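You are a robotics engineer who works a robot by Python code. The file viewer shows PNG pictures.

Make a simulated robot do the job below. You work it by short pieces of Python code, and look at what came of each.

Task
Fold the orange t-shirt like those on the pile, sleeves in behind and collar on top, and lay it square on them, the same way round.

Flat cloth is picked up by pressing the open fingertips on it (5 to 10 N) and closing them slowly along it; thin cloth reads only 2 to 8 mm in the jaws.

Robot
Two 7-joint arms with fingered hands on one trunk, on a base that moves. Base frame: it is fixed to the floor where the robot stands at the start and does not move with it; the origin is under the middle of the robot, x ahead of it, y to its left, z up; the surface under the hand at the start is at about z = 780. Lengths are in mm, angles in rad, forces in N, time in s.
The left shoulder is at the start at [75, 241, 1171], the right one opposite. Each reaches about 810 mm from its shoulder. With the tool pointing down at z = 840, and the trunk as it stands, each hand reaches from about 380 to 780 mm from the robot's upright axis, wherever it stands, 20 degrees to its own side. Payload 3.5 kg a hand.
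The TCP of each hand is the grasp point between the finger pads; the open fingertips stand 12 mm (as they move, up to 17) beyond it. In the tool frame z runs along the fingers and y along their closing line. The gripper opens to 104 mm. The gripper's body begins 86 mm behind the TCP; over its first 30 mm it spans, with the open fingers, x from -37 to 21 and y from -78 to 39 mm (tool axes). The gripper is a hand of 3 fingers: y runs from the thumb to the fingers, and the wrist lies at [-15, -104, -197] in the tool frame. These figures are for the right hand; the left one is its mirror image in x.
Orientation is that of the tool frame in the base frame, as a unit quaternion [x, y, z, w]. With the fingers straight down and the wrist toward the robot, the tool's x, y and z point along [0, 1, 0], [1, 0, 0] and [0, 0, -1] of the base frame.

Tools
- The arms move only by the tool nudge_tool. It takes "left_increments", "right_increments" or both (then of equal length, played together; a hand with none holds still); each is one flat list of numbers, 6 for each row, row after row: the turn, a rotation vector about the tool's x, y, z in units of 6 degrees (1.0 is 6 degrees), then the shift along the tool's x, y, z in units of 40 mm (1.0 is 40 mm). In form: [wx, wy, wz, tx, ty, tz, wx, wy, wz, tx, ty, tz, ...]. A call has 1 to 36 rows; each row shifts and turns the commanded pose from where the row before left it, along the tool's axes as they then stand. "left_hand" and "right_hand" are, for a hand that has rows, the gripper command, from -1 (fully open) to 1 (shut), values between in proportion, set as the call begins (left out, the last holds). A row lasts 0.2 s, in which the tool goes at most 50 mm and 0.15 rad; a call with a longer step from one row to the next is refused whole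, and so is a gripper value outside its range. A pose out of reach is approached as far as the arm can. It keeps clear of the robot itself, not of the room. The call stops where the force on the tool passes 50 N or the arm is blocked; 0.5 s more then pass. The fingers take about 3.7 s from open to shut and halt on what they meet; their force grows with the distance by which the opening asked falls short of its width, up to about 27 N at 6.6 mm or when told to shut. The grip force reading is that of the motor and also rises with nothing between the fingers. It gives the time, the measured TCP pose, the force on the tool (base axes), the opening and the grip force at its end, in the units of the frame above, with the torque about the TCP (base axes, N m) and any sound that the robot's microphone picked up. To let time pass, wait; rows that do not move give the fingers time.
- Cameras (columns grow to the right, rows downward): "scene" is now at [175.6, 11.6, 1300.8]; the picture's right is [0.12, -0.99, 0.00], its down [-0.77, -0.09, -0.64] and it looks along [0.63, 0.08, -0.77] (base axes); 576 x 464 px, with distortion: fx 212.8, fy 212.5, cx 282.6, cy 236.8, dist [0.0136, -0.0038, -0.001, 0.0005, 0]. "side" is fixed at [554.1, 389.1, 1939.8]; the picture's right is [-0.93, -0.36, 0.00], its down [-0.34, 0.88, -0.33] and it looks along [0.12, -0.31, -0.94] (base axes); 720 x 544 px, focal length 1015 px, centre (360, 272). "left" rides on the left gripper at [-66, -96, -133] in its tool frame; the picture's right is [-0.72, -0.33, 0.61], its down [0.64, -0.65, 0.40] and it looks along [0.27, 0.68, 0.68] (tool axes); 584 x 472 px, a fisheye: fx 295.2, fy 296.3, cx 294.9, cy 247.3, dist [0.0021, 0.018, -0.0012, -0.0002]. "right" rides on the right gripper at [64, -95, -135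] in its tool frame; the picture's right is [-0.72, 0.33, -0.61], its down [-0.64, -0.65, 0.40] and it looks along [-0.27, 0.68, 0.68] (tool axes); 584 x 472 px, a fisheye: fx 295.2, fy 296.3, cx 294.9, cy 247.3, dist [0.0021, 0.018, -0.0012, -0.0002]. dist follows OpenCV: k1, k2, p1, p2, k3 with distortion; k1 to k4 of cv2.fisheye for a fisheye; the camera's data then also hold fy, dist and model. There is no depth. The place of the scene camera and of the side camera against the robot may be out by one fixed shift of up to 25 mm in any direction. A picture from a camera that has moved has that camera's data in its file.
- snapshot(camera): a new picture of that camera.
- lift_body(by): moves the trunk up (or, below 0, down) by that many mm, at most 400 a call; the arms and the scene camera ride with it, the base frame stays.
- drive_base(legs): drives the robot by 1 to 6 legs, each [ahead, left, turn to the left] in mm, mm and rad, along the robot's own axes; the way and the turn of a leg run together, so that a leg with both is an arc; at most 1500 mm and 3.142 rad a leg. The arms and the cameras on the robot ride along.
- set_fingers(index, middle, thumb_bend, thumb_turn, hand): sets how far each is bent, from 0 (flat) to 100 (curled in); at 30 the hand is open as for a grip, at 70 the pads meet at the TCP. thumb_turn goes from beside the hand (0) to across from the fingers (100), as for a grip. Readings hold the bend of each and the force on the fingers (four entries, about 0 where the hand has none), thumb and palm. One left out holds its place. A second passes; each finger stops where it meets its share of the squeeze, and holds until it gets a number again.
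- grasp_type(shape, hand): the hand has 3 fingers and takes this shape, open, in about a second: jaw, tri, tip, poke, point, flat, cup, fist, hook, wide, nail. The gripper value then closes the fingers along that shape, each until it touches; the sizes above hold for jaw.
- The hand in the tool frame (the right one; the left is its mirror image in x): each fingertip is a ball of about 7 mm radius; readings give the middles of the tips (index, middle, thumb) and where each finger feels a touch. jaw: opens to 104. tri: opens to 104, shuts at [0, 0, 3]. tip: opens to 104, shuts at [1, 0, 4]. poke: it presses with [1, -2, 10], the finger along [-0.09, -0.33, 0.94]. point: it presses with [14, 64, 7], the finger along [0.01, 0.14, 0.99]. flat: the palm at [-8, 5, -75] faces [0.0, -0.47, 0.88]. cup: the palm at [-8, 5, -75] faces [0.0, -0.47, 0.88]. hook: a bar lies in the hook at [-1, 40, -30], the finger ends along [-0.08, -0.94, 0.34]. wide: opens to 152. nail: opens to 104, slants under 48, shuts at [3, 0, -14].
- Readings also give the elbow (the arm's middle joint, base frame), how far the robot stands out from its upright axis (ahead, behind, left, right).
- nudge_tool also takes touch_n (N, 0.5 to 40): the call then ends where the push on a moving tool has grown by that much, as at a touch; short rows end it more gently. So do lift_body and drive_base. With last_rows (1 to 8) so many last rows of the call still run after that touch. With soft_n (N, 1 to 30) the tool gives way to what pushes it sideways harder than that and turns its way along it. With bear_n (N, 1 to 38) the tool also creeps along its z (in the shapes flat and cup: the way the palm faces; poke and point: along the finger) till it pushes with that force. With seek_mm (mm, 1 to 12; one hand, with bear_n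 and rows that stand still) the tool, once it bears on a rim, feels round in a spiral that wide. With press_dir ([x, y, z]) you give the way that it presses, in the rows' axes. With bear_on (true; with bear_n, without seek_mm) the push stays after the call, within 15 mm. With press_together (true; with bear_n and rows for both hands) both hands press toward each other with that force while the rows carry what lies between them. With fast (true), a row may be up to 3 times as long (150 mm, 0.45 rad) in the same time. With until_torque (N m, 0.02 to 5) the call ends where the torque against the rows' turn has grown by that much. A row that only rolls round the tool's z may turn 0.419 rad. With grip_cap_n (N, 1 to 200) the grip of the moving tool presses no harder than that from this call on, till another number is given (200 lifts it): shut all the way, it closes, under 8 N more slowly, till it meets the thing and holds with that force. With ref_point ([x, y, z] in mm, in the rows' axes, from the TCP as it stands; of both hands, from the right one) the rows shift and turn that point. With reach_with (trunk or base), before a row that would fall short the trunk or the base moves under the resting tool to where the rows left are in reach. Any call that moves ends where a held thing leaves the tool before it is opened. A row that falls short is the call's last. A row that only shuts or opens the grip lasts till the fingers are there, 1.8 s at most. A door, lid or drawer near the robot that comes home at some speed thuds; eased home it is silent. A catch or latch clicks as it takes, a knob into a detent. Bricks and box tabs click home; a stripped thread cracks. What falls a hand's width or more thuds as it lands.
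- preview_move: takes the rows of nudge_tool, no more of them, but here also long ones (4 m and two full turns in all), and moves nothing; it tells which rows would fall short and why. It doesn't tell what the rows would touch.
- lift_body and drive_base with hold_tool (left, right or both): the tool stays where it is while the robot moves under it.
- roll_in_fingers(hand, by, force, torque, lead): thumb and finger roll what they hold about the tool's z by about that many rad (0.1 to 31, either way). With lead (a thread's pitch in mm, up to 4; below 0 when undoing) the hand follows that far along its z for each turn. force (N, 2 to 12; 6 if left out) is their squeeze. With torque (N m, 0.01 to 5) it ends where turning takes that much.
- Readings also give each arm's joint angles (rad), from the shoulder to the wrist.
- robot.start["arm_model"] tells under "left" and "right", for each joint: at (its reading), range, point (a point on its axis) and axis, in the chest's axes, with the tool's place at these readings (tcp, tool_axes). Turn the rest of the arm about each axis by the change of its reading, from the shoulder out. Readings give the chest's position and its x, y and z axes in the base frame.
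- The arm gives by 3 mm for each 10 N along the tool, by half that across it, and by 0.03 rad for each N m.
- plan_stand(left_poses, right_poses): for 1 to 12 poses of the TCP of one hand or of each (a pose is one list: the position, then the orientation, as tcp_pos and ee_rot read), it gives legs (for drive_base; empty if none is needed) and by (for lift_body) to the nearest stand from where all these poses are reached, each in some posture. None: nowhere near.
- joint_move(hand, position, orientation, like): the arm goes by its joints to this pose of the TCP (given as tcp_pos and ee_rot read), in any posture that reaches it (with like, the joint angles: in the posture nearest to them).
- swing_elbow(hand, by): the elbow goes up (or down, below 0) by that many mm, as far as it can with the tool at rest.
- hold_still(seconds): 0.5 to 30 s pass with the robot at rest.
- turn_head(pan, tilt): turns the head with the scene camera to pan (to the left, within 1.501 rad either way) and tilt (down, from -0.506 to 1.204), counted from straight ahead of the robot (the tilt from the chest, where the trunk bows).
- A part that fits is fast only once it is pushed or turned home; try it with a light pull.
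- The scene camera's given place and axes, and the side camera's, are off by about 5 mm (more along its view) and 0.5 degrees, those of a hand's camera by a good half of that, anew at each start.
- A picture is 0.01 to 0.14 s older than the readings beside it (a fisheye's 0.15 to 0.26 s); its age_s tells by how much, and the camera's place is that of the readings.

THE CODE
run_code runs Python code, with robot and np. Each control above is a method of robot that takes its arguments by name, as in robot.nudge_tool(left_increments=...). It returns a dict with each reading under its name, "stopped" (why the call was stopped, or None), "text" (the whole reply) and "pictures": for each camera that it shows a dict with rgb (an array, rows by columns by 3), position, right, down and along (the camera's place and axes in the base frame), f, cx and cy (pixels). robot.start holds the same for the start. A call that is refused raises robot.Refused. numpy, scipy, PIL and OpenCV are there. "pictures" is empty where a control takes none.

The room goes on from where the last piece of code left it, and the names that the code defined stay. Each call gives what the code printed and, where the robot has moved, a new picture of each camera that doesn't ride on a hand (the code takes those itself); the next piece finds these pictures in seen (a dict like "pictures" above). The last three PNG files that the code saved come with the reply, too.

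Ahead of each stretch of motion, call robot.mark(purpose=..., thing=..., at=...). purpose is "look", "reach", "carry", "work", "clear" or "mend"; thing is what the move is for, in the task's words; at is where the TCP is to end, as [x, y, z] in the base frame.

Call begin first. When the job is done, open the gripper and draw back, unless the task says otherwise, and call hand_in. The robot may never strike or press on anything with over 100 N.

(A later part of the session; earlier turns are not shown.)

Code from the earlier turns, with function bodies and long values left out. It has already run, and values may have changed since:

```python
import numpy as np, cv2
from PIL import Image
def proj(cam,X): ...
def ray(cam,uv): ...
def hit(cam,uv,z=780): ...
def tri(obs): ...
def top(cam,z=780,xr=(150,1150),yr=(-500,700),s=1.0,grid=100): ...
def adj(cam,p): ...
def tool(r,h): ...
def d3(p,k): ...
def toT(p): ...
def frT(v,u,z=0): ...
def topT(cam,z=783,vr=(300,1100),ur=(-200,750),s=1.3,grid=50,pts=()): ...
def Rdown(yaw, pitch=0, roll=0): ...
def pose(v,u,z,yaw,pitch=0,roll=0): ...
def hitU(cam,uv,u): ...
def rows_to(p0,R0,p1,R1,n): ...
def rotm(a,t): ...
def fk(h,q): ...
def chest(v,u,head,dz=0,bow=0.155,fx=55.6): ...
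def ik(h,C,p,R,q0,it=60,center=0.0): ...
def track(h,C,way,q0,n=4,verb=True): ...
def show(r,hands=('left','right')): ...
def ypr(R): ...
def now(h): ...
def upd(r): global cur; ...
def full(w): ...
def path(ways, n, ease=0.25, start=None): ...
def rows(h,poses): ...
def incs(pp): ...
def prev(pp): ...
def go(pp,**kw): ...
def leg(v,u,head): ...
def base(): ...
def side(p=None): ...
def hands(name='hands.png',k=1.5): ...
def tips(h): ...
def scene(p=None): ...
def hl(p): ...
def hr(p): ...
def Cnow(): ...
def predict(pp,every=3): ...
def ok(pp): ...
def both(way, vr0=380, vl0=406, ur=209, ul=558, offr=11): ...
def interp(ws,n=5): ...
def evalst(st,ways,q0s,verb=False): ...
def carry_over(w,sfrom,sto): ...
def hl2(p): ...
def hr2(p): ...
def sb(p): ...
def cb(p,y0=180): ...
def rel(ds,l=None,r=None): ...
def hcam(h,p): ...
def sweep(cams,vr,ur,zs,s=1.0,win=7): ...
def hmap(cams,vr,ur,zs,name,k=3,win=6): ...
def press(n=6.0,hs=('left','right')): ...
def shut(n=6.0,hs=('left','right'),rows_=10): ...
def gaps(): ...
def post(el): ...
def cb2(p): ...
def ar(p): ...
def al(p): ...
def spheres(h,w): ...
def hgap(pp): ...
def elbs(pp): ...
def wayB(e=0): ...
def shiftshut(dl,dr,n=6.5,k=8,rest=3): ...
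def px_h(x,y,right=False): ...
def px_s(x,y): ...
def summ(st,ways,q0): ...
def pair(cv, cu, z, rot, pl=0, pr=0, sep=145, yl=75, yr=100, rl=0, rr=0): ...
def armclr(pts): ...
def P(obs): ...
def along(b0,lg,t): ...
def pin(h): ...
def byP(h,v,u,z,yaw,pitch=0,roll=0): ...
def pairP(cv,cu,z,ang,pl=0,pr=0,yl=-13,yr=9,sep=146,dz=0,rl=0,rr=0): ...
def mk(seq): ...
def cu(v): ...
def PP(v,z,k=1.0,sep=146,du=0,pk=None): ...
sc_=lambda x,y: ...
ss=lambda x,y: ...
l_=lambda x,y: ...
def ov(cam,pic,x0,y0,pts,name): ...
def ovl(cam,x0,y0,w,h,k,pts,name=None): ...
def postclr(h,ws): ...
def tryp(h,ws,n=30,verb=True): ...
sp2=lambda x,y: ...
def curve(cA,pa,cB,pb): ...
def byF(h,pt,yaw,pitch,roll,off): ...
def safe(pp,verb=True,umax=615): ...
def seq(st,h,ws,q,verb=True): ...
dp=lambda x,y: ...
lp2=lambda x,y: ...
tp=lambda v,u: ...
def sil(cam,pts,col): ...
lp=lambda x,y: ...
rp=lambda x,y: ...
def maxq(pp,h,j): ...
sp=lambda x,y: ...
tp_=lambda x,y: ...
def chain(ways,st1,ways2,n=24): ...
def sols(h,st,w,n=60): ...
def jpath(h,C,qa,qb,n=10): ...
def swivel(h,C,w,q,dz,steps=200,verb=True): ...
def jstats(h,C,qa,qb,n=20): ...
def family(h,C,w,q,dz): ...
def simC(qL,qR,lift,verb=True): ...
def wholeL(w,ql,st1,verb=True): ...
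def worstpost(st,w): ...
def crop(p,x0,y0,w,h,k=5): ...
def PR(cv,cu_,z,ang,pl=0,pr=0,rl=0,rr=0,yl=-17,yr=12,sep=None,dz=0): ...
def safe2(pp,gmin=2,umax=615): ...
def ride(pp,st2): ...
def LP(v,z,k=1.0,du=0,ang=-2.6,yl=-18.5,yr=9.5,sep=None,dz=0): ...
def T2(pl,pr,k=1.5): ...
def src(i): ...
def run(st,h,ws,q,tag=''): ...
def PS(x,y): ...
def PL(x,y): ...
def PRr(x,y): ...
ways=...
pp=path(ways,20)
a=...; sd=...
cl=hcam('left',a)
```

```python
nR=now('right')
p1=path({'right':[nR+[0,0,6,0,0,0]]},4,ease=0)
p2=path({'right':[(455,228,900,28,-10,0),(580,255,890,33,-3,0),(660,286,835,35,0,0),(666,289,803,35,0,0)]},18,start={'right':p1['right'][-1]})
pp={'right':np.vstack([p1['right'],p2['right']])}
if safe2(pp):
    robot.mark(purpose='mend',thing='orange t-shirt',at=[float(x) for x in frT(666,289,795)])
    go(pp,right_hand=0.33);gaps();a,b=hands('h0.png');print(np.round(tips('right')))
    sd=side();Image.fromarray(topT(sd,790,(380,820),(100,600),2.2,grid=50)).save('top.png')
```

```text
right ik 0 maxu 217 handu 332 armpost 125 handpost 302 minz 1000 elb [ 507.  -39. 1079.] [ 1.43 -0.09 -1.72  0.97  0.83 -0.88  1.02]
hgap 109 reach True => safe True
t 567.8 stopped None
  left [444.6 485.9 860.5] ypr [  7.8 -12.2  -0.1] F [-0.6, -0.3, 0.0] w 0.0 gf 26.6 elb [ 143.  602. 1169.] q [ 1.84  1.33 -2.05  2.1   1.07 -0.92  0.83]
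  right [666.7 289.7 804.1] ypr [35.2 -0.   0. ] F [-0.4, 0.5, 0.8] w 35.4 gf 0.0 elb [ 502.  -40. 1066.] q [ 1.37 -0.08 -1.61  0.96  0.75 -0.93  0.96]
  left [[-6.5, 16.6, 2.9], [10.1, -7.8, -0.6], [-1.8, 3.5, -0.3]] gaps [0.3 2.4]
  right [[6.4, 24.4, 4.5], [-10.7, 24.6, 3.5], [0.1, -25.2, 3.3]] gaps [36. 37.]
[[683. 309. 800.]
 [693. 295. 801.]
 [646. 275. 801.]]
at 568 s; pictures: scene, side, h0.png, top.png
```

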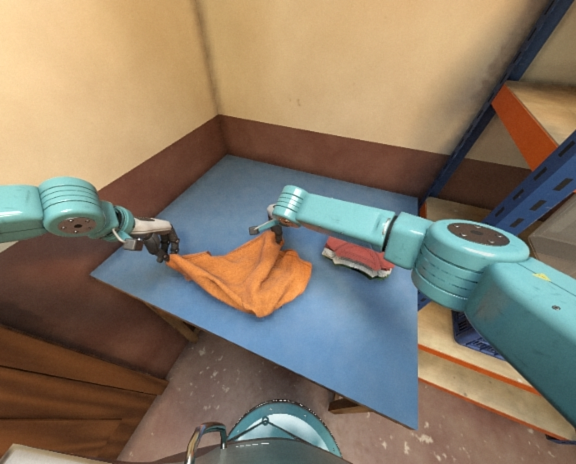

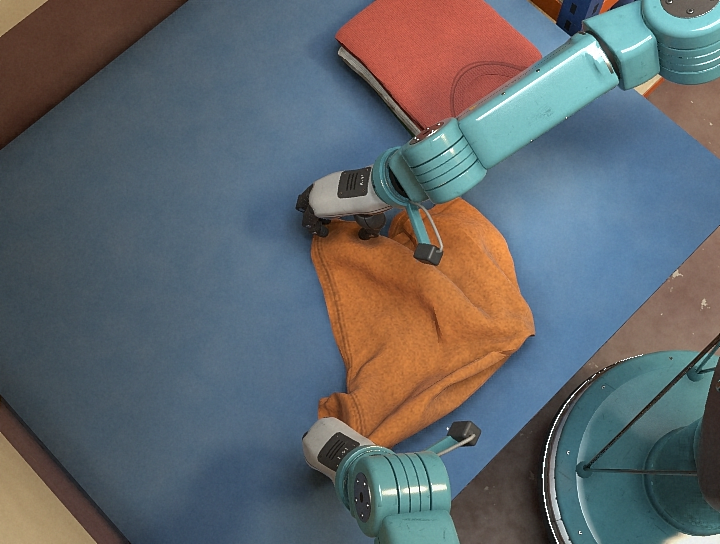

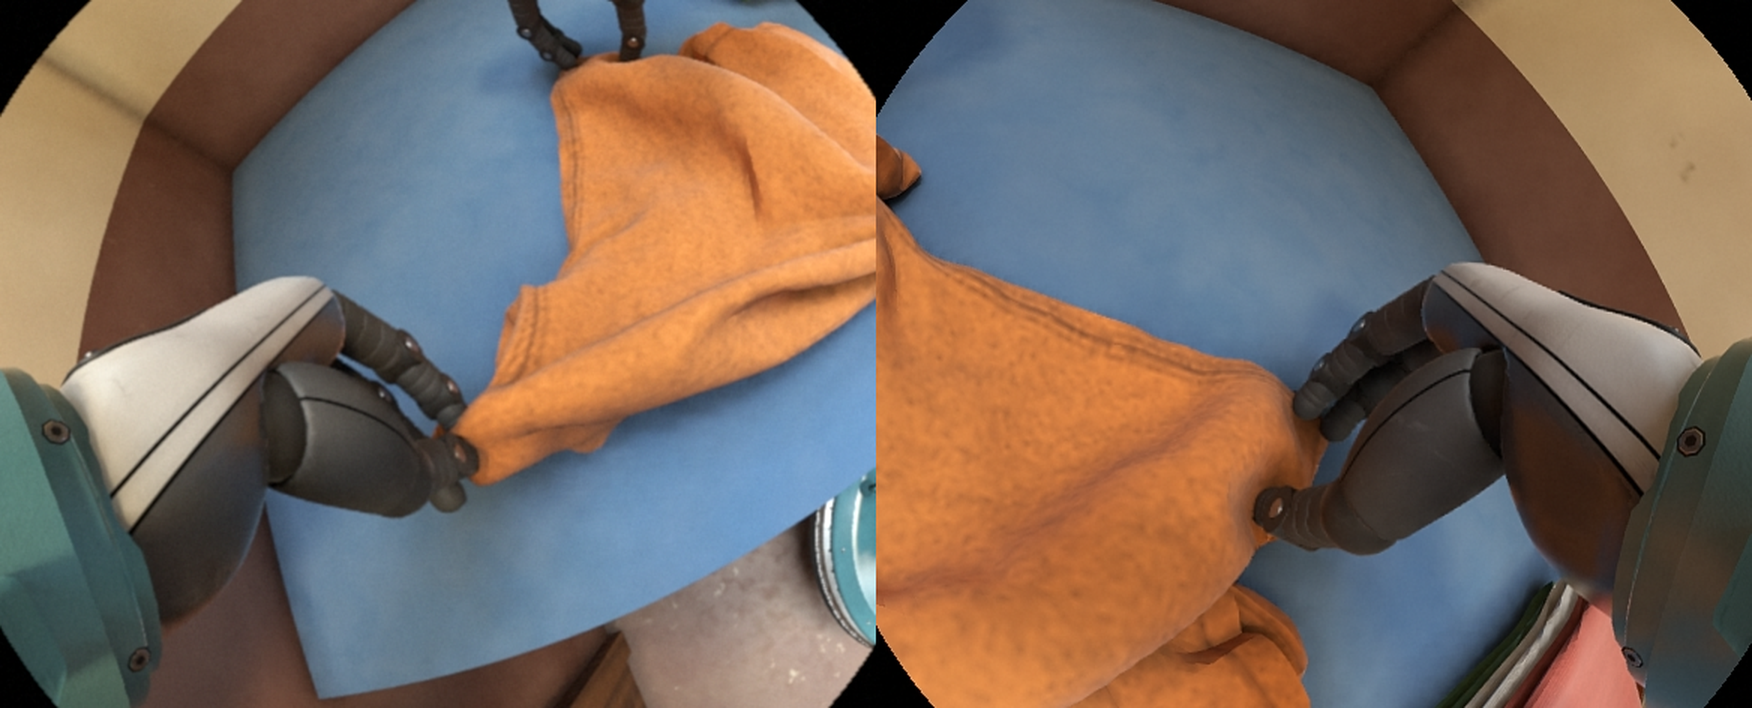

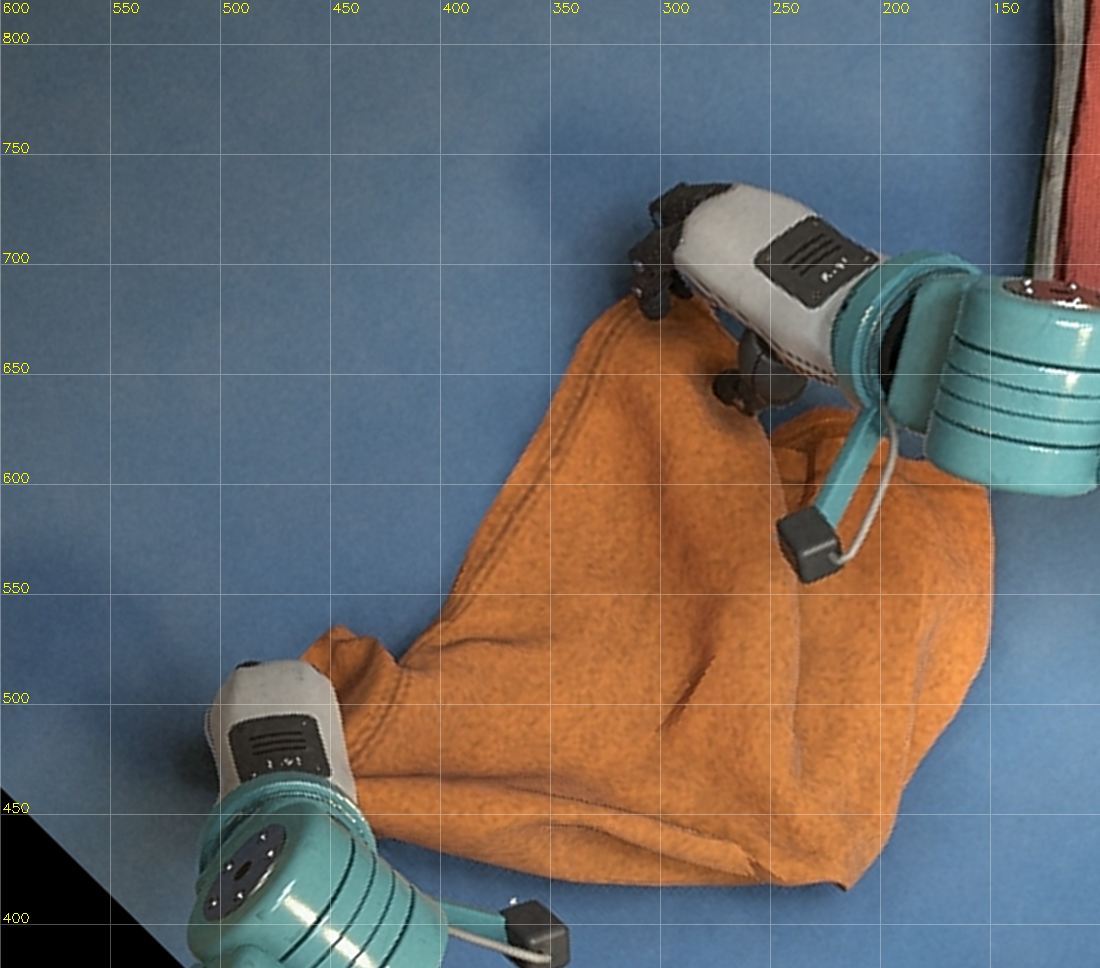

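```python
pp=path({'right':[(663.5,287.5,797,35,0,0)]},3,ease=0)
go(pp);press(6.5,('right',));shut(6.5,('right',),8);a,b=hands('h0.png')
Image.fromarray(crop(b,160,200,200,200,5)).save('z1.png')
```

```text
t 568.7 stopped None
  left [444.5 486.  860.4] ypr [  7.8 -12.2  -0.1] F [-0.6, -0.4, -0.2] w 0.0 gf 27.1 elb [ 143.  602. 1169.] q [ 1.84  1.33 -2.05  2.1   1.07 -0.92  0.83]
  right [663.7 287.2 797.1] ypr [35.1 -0.   0. ] F [-0.1, 0.6, 1.1] w 35.4 gf 0.1 elb [ 502.  -43. 1062.] q [ 1.36 -0.08 -1.61  0.98  0.73 -0.92  0.98]
t 571.2 stopped None
  left [444.3 485.8 860.7] ypr [  7.8 -12.1  -0. ] F [-0.6, -0.3, -0.1] w 0.0 gf 26.9 elb [ 143.  602. 1169.] q [ 1.84  1.33 -2.05  2.1   1.07 -0.92  0.83]
  right [663.6 287.5 794.6] ypr [35.1  0.2 -0.1] F [-0.8, -0.7, 7.4] w 30.9 gf 0.0 elb [ 501.  -42. 1060.] q [ 1.35 -0.08 -1.61  0.97  0.73 -0.92  0.98]
t 574.7 stopped None
  left [444.2 485.7 860.8] ypr [  7.8 -12.1  -0. ] F [-0.3, -0.3, 0.0] w 0.0 gf 27.0 elb [ 143.  602. 1169.] q [ 1.84  1.33 -2.05  2.1   1.07 -0.92  0.83]
  right [664.1 287.5 794.7] ypr [35.1  0.2 -0. ] F [-1.6, -1.2, 7.8] w 0.0 gf 26.9 elb [ 501.  -42. 1060.] q [ 1.35 -0.08 -1.61  0.96  0.72 -0.92  0.97]
  left [[-6.5, 16.6, 2.9], [10.1, -7.8, -0.6], [-1.8, 3.5, -0.3]] gaps [0.3 2.4]
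  right [[7.2, 5.9, 4.5], [-9.1, 5.1, 4.7], [0.8, -7.5, 4.6]] gaps [0.9 2. ]
at 575 s; pictures: scene, side, h0.png, z1.png
```

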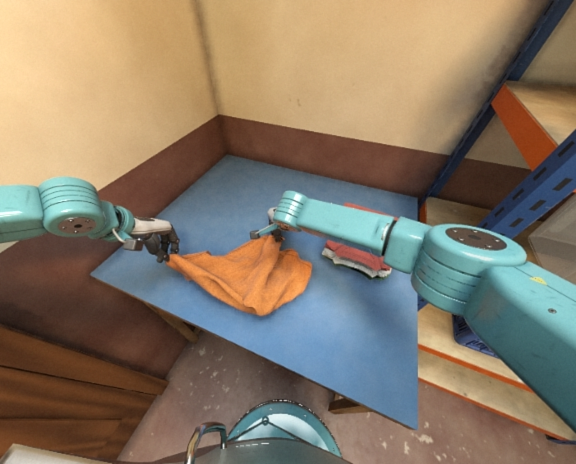

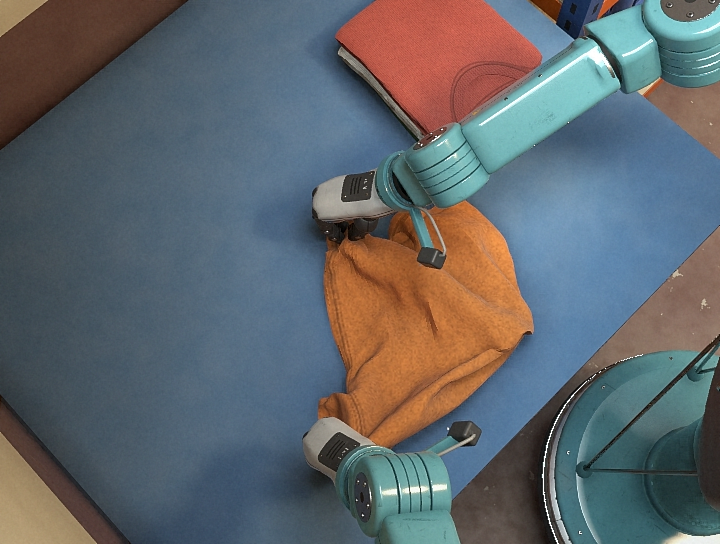

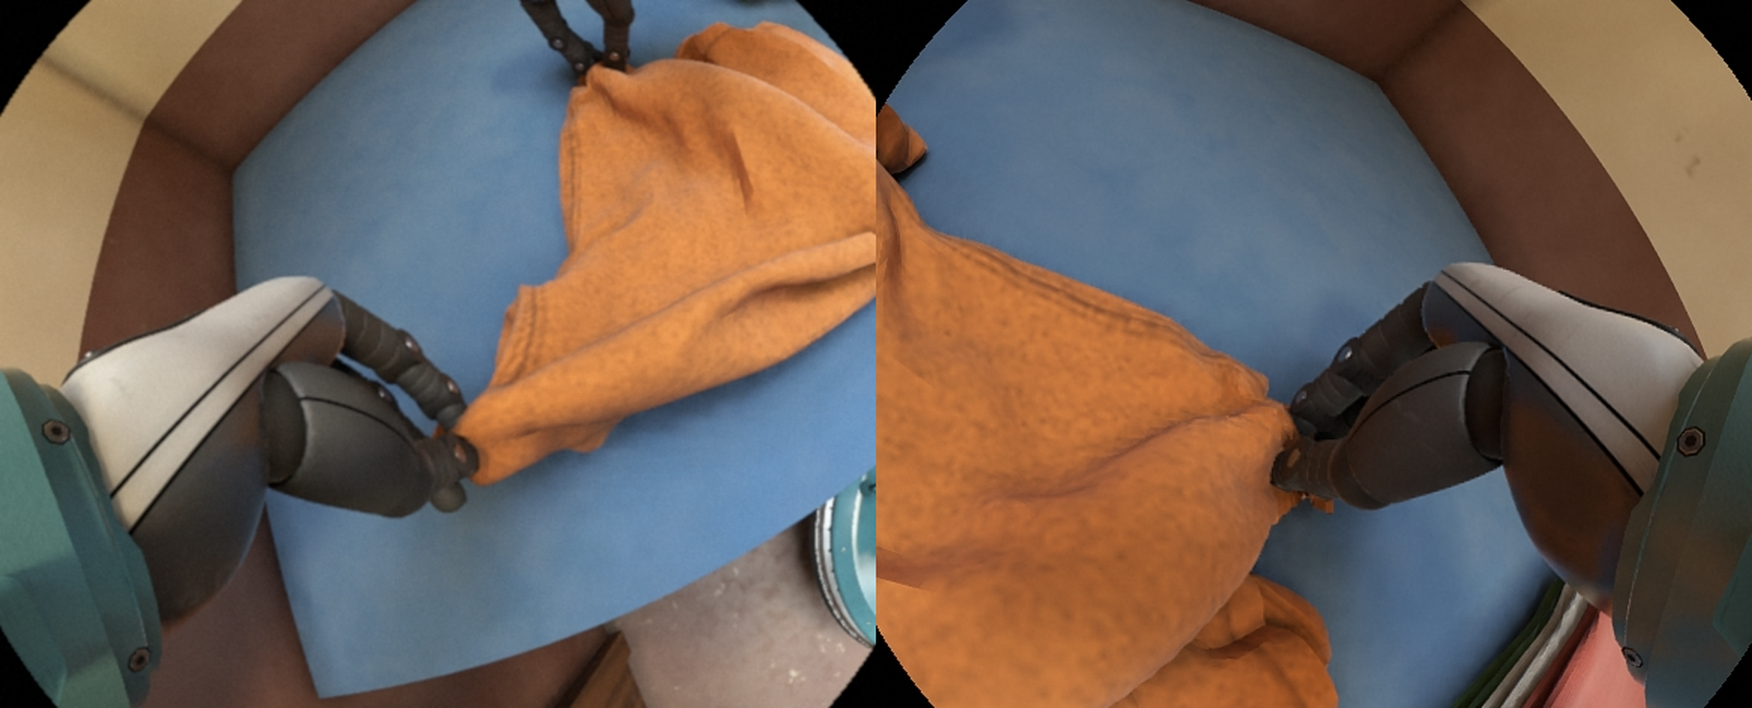

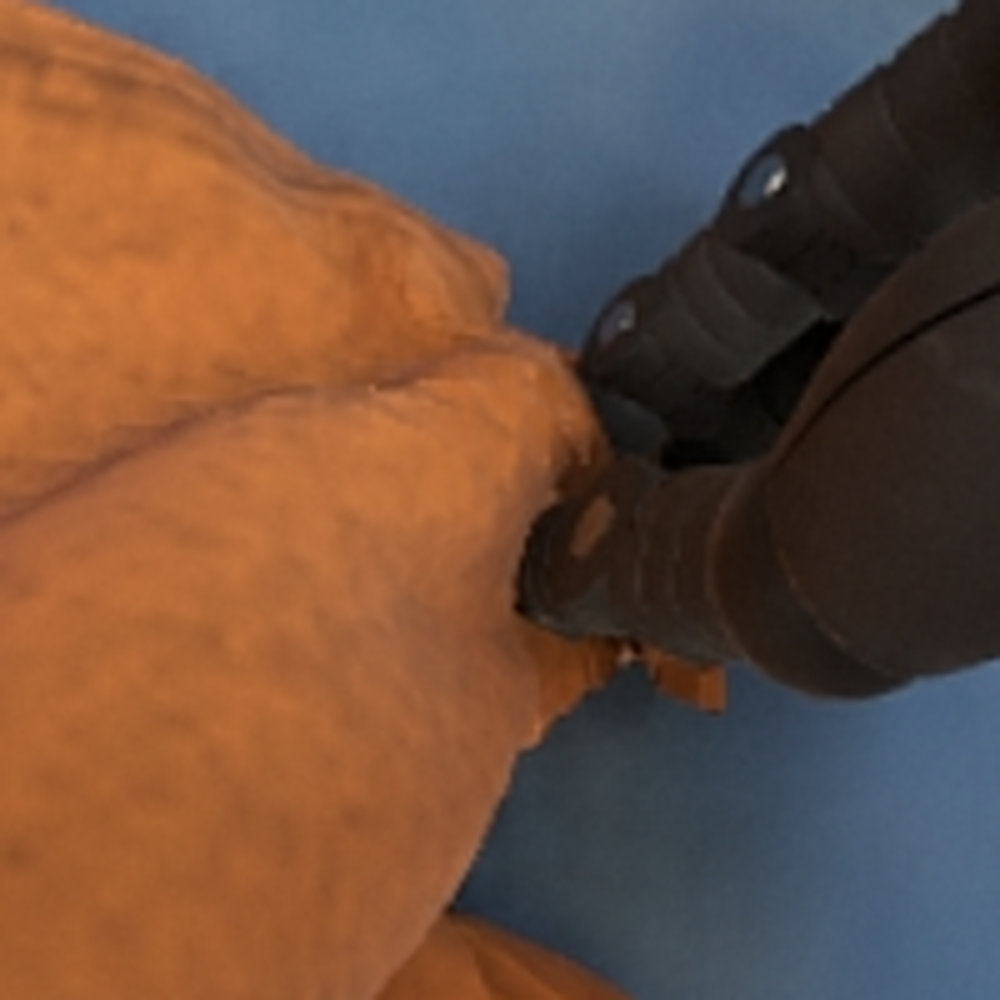

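```python
ways={'left':[(475,492,890,8,-8,0),(590,530,1010,6,12,0),(770,572,1228,4,40,0)],'right':[(668,282,835,35,3,0),(700,232,975,28,16,0),(770,216,1218,14,35,0)]}
pp=path(ways,26);print(np.linalg.norm(pp['left'][:,:3]-pp['right'][:,:3],axis=1).round(0))
if safe2(pp):
    robot.mark(purpose='mend',thing='orange t-shirt',at=[float(x) for x in frT(770,572,1228)])
    go(pp);gaps();a,b=hands('h0.png')
    sc=robot.snapshot(camera='scene')['pictures']['scene'];Image.fromarray(crop(sc,130,30,240,200,5)).save('z1.png')
```

```text
[301. 298. 294. 290. 288. 289. 293. 300. 307. 313. 318. 321. 323. 326.
 329. 333. 336. 339. 343. 346. 349. 351. 353. 355. 356. 356.]
left ik 0 maxu 601 handu 623 armpost 680 handpost 578 minz 1079 elb [ 293.  538. 1243.] [ 2.04  0.76 -1.65  0.99  1.58 -0.47  0.11]
right ik 0 maxu 214 handu 330 armpost 103 handpost 237 minz 996 elb [ 537. -111. 1239.] [ 1.93  0.17 -1.36  1.37  0.55 -1.38  1.21]
hgap 157 reach True => safe True
t 580.3 stopped None
  left [ 770.4  572.3 1227.4] ypr [ 3.9 40.  -0. ] F [1.1, 0.4, -0.6] w 0.0 gf 27.2 elb [ 293.  538. 1244.] q [ 2.05  0.76 -1.66  1.    1.6  -0.46  0.1 ]
  right [ 768.7  217.6 1215.2] ypr [13.9 35.1 -0.1] F [0.0, 2.2, -0.2] w 0.0 gf 26.6 elb [ 537. -109. 1236.] q [ 1.92  0.16 -1.35  1.38  0.53 -1.39  1.21]
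  left [[-6.5, 16.6, 2.9], [10.1, -7.8, -0.6], [-1.5, 4.8, -0.2]] gaps [-0.8  3.1]
  right [[7.2, 5.9, 4.5], [-9.1, 5.1, 4.7], [0.2, -7.2, 4.9]] gaps [0.9 1.4]
at 581 s; pictures: scene, side, h0.png, z1.png
```

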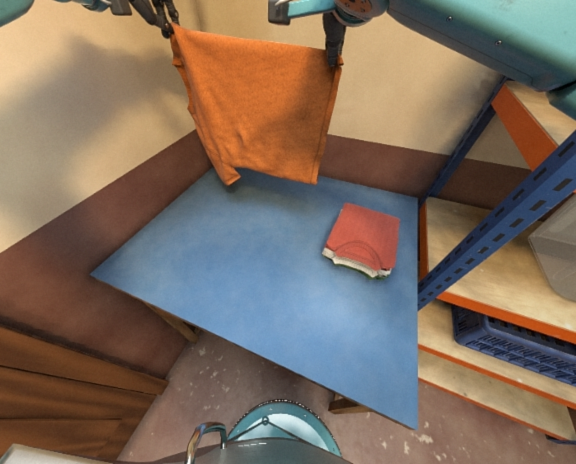

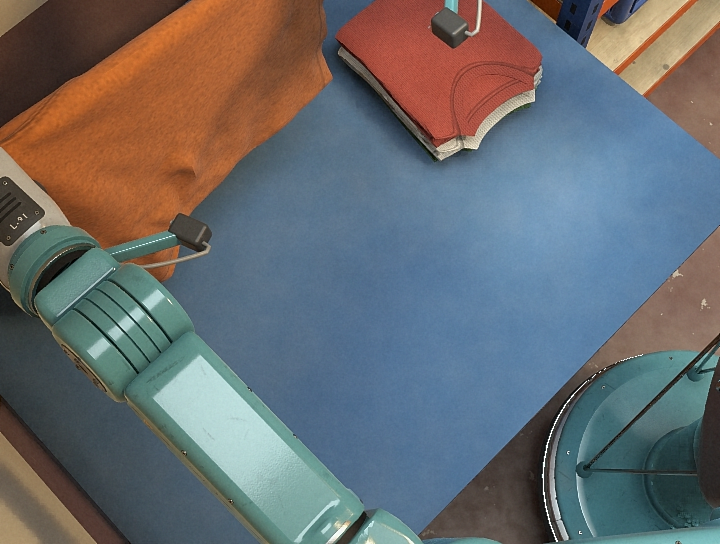

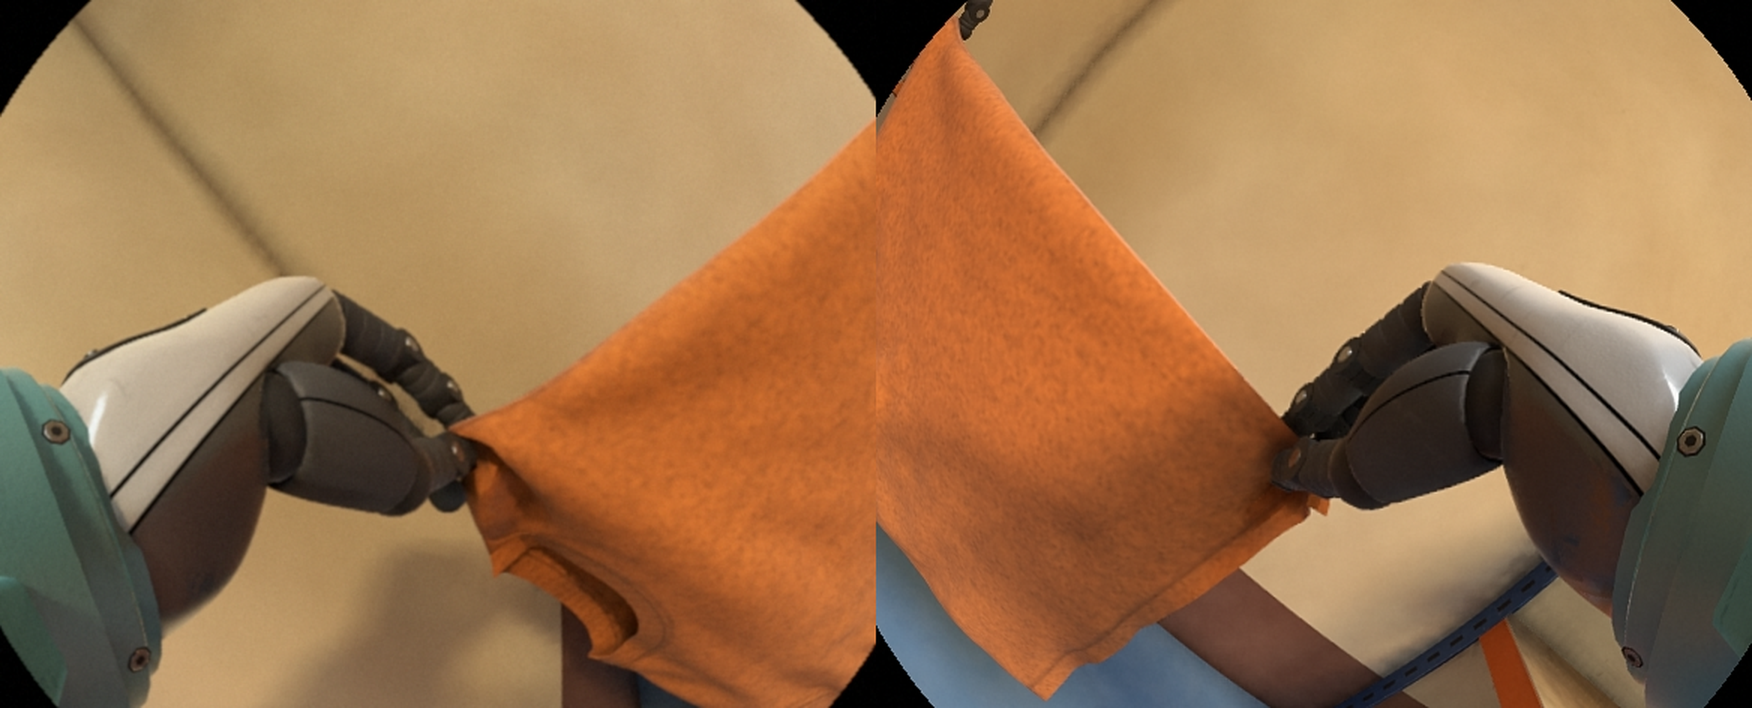

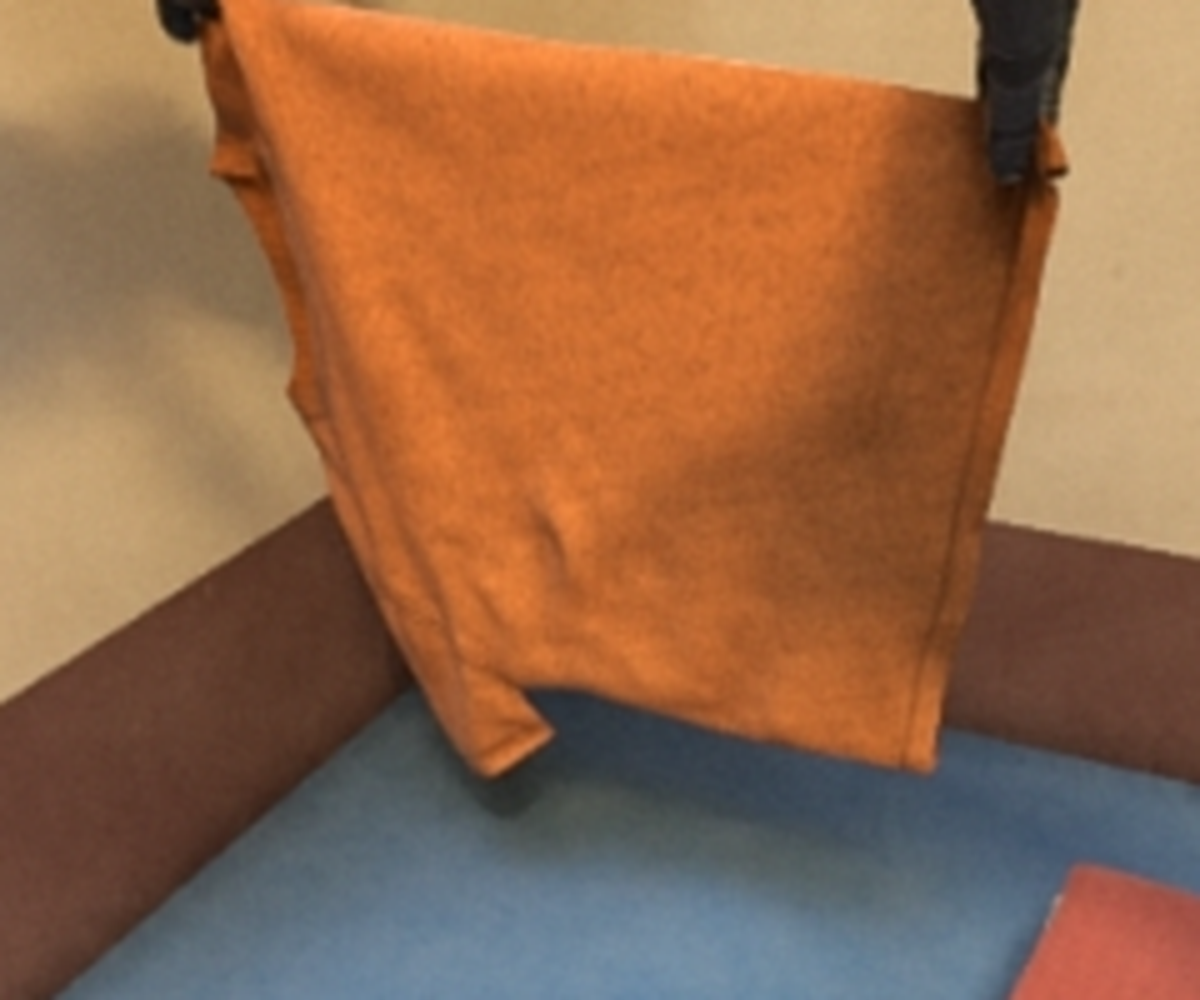

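```python
W=[(764,1190,36),(680,1102,24),(560,985,6),(460,888,-10),(404,842,-18)]
ways={'left':[(v,572,z+4,4,p,0) for v,z,p in W],'right':[(v,218,z-4+(1190-z)*8/350,14+(764-v)*10/360,p*0.9,0) for v,z,p in W]}
pp=path(ways,30);print(maxq(pp,'left',1),maxq(pp,'left',5),maxq(pp,'right',5))
if safe2(pp) and maxq(pp,'left',1)[1]<1.56:
    robot.mark(purpose='work',thing='orange t-shirt',at=[float(x) for x in frT(404,572,846)])
    go(pp);gaps();a,b=hands('h0.png')
    sd=side();Image.fromarray(topT(sd,787,(350,820),(120,680),2.2,grid=50)).save('top.png')
    sc=robot.snapshot(camera='scene')['pictures']['scene'];Image.fromarray(crop(sc,110,160,240,200,5)).save('z1.png')
```

```text
(np.float64(0.76), np.float64(1.46)) (np.float64(-0.89), np.float64(-0.46)) (np.float64(-1.77), np.float64(-1.39))
left ik 0 maxu 603 handu 634 armpost 684 handpost 606 minz 1066 elb [ 104.  602. 1166.] [ 1.88  1.46 -2.09  1.88  1.37 -0.89  0.3 ]
right ik 0 maxu 186 handu 279 armpost 107 handpost 249 minz 1043 elb [ 501.  -60. 1043.] [ 1.29 -0.02 -1.6   1.89  0.78 -1.74  1.68]
hgap 201 reach True => safe True
t 587.8 stopped None
  left [403.4 571.  846.2] ypr [  4.2 -18.    0. ] F [-1.0, -1.2, -0.4] w 0.0 gf 27.1 elb [ 102.  602. 1163.] q [ 1.8   1.46 -2.    1.89  1.35 -0.91  0.3 ]
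  right [404.  215.7 846.1] ypr [ 23.9 -16.1  -0.3] F [1.4, 1.0, -0.1] w 0.0 gf 27.6 elb [ 501.  -61. 1046.] q [ 1.3  -0.02 -1.61  1.9   0.79 -1.74  1.7 ]
  left [[-6.5, 16.6, 2.9], [10.1, -7.8, -0.6], [-0.1, 4.5, -0.4]] gaps [0.1 2. ]
  right [[7.2, 5.9, 4.5], [-9.1, 5.1, 4.7], [0.2, -7.2, 4.9]] gaps [0.9 1.4]
at 588 s; pictures: scene, side, h0.png, top.png, z1.png
```

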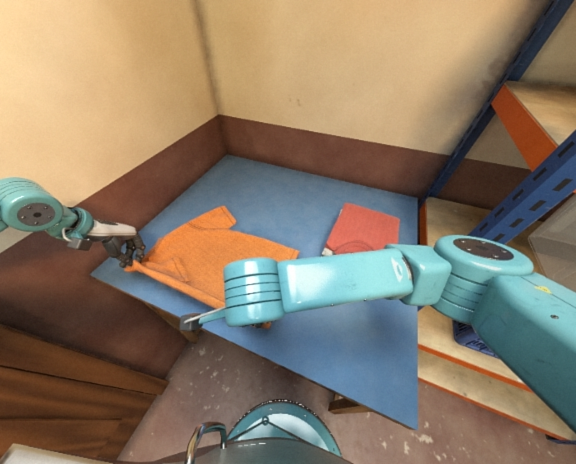

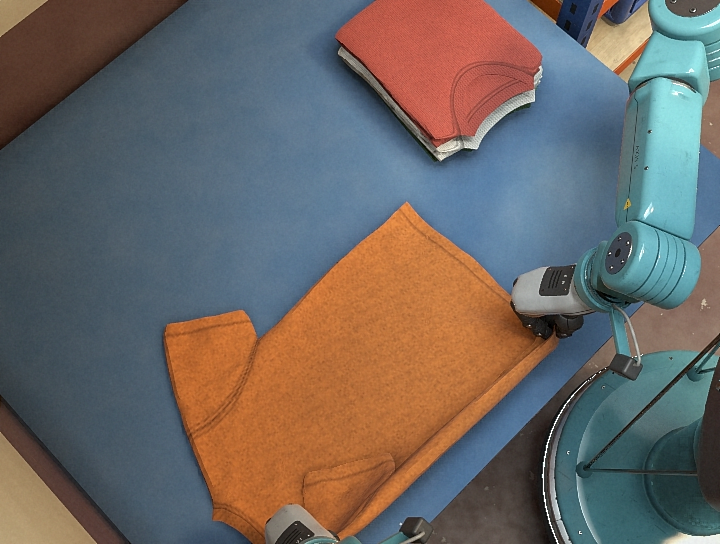

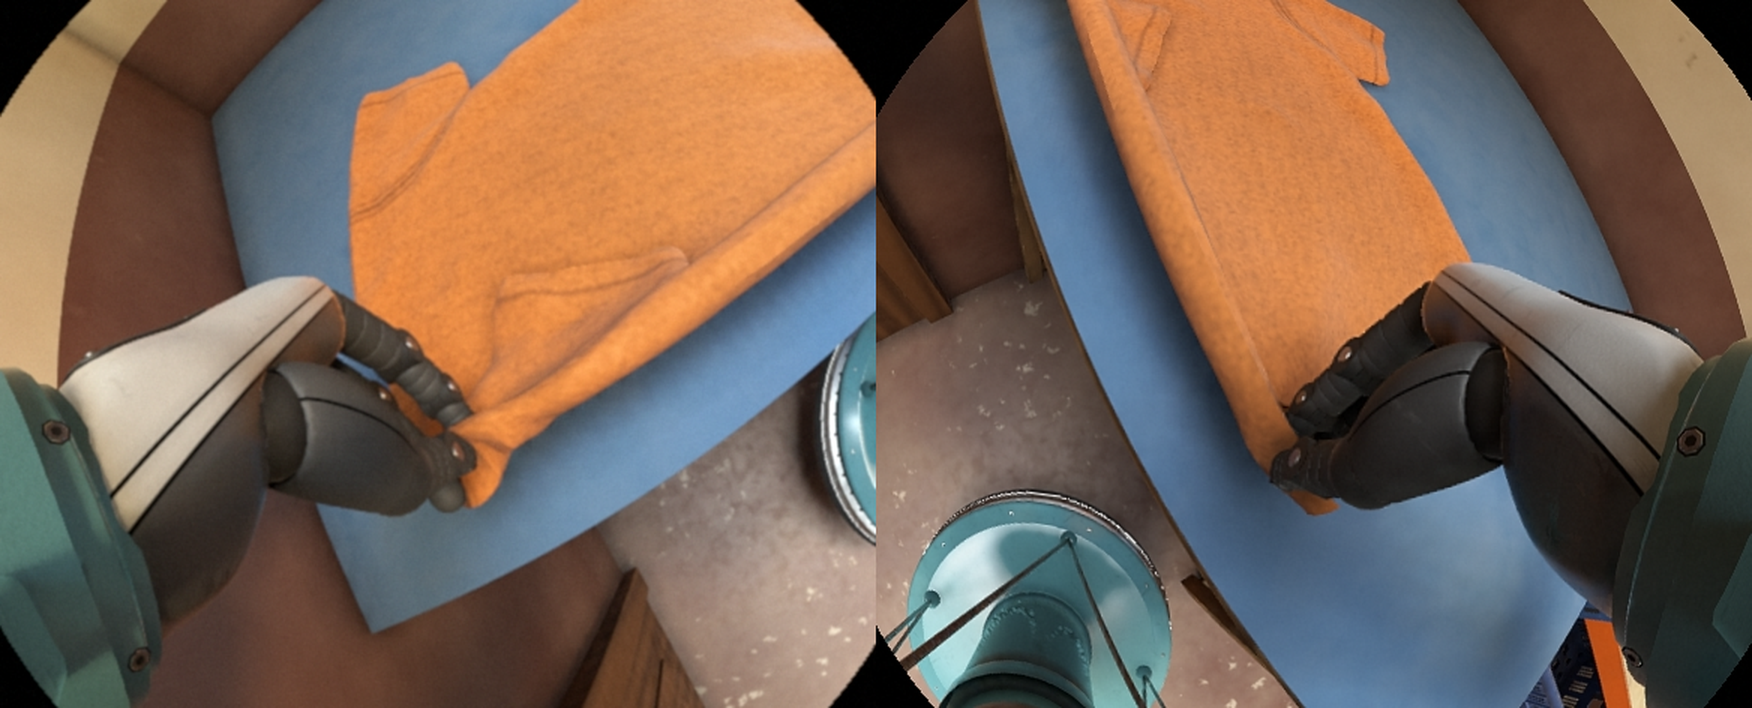

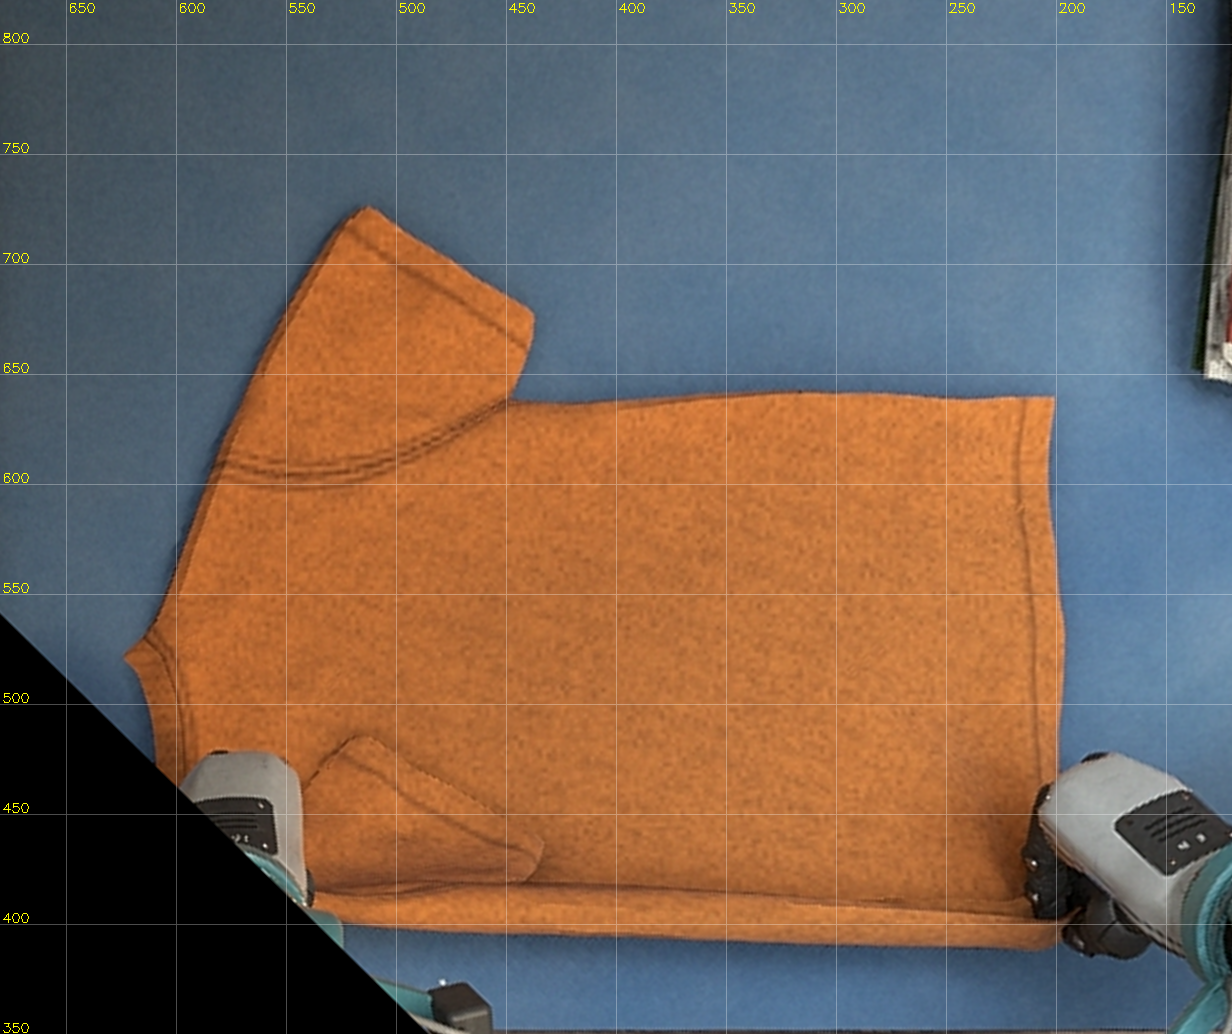

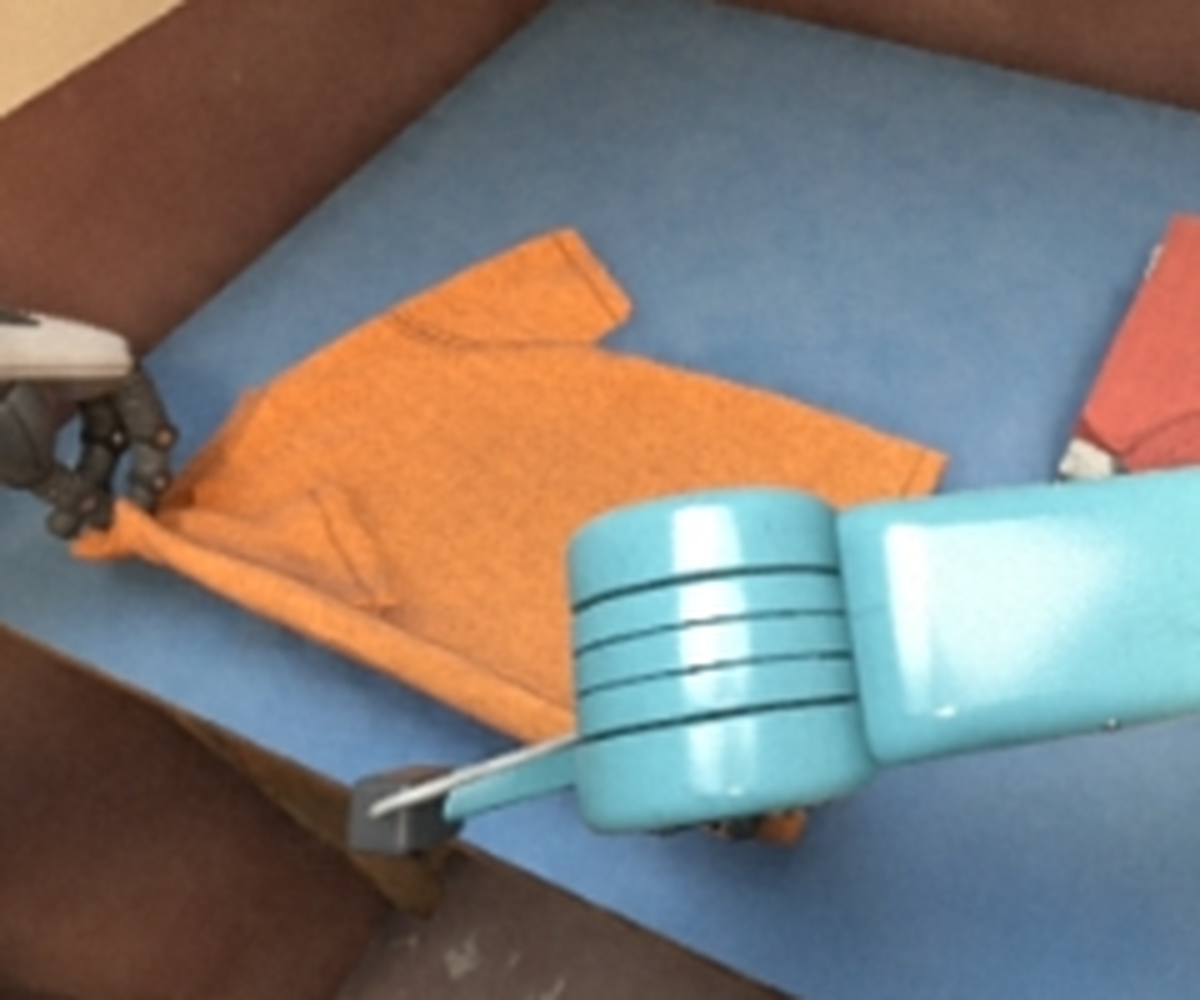

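```python
ways={'left':[(400,571,834,4,-21,0),(415,571,822,4,-27,0),(434,571,812,4,-32,0)],'right':[(402,217,834,24,-19,0),(418,217,822,22,-25,0),(438,217,812,20,-30,0)]}
pp=path(ways,8);print(maxq(pp,'left',1),maxq(pp,'left',5),maxq(pp,'right',5))
if safe2(pp) and maxq(pp,'left',1)[1]<1.56:
    go(pp);gaps();a,b=hands('h0.png')
    sd=side();Image.fromarray(topT(sd,790,(350,760),(150,660),2.6,grid=20)).save('top.png')
    sc=robot.snapshot(camera='scene')['pictures']['scene'];Image.fromarray(crop(sc,110,190,200,150,6)).save('z1.png')
```

```text
(np.float64(1.14), np.float64(1.45)) (np.float64(-1.02), np.float64(-0.91)) (np.float64(-1.73), np.float64(-1.61))
left ik 0 maxu 602 handu 637 armpost 684 handpost 653 minz 1035 elb [ 198.  593. 1158.] [ 1.72  1.14 -2.03  1.54  1.56 -1.02  0.22]
right ik 0 maxu 205 handu 298 armpost 164 handpost 345 minz 1034 elb [ 500.  -70. 1034.] [ 1.25  0.01 -1.53  1.61  0.97 -1.61  1.48]
hgap 184 reach True => safe True
t 589.8 stopped None
  left [434.4 570.9 812.3] ypr [  4.  -31.8  -0.2] F [-2.7, -0.8, -0.3] w 0.0 gf 26.7 elb [ 200.  592. 1164.] q [ 1.78  1.13 -2.11  1.55  1.59 -0.99  0.22]
  right [437.7 217.3 811.7] ypr [ 20.2 -30.1   0. ] F [0.0, 0.8, 0.7] w 0.0 gf 26.5 elb [ 499.  -69. 1032.] q [ 1.24  0.   -1.52  1.6   0.97 -1.62  1.48]
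  left [[-6.5, 16.6, 2.9], [10.1, -7.8, -0.6], [-0.1, 4.5, -0.4]] gaps [0.1 2. ]
  right [[7.2, 5.9, 4.5], [-9.1, 5.1, 4.7], [0.2, -7.2, 4.9]] gaps [0.9 1.4]
at 590 s; pictures: scene, side, h0.png, top.png, z1.png
```

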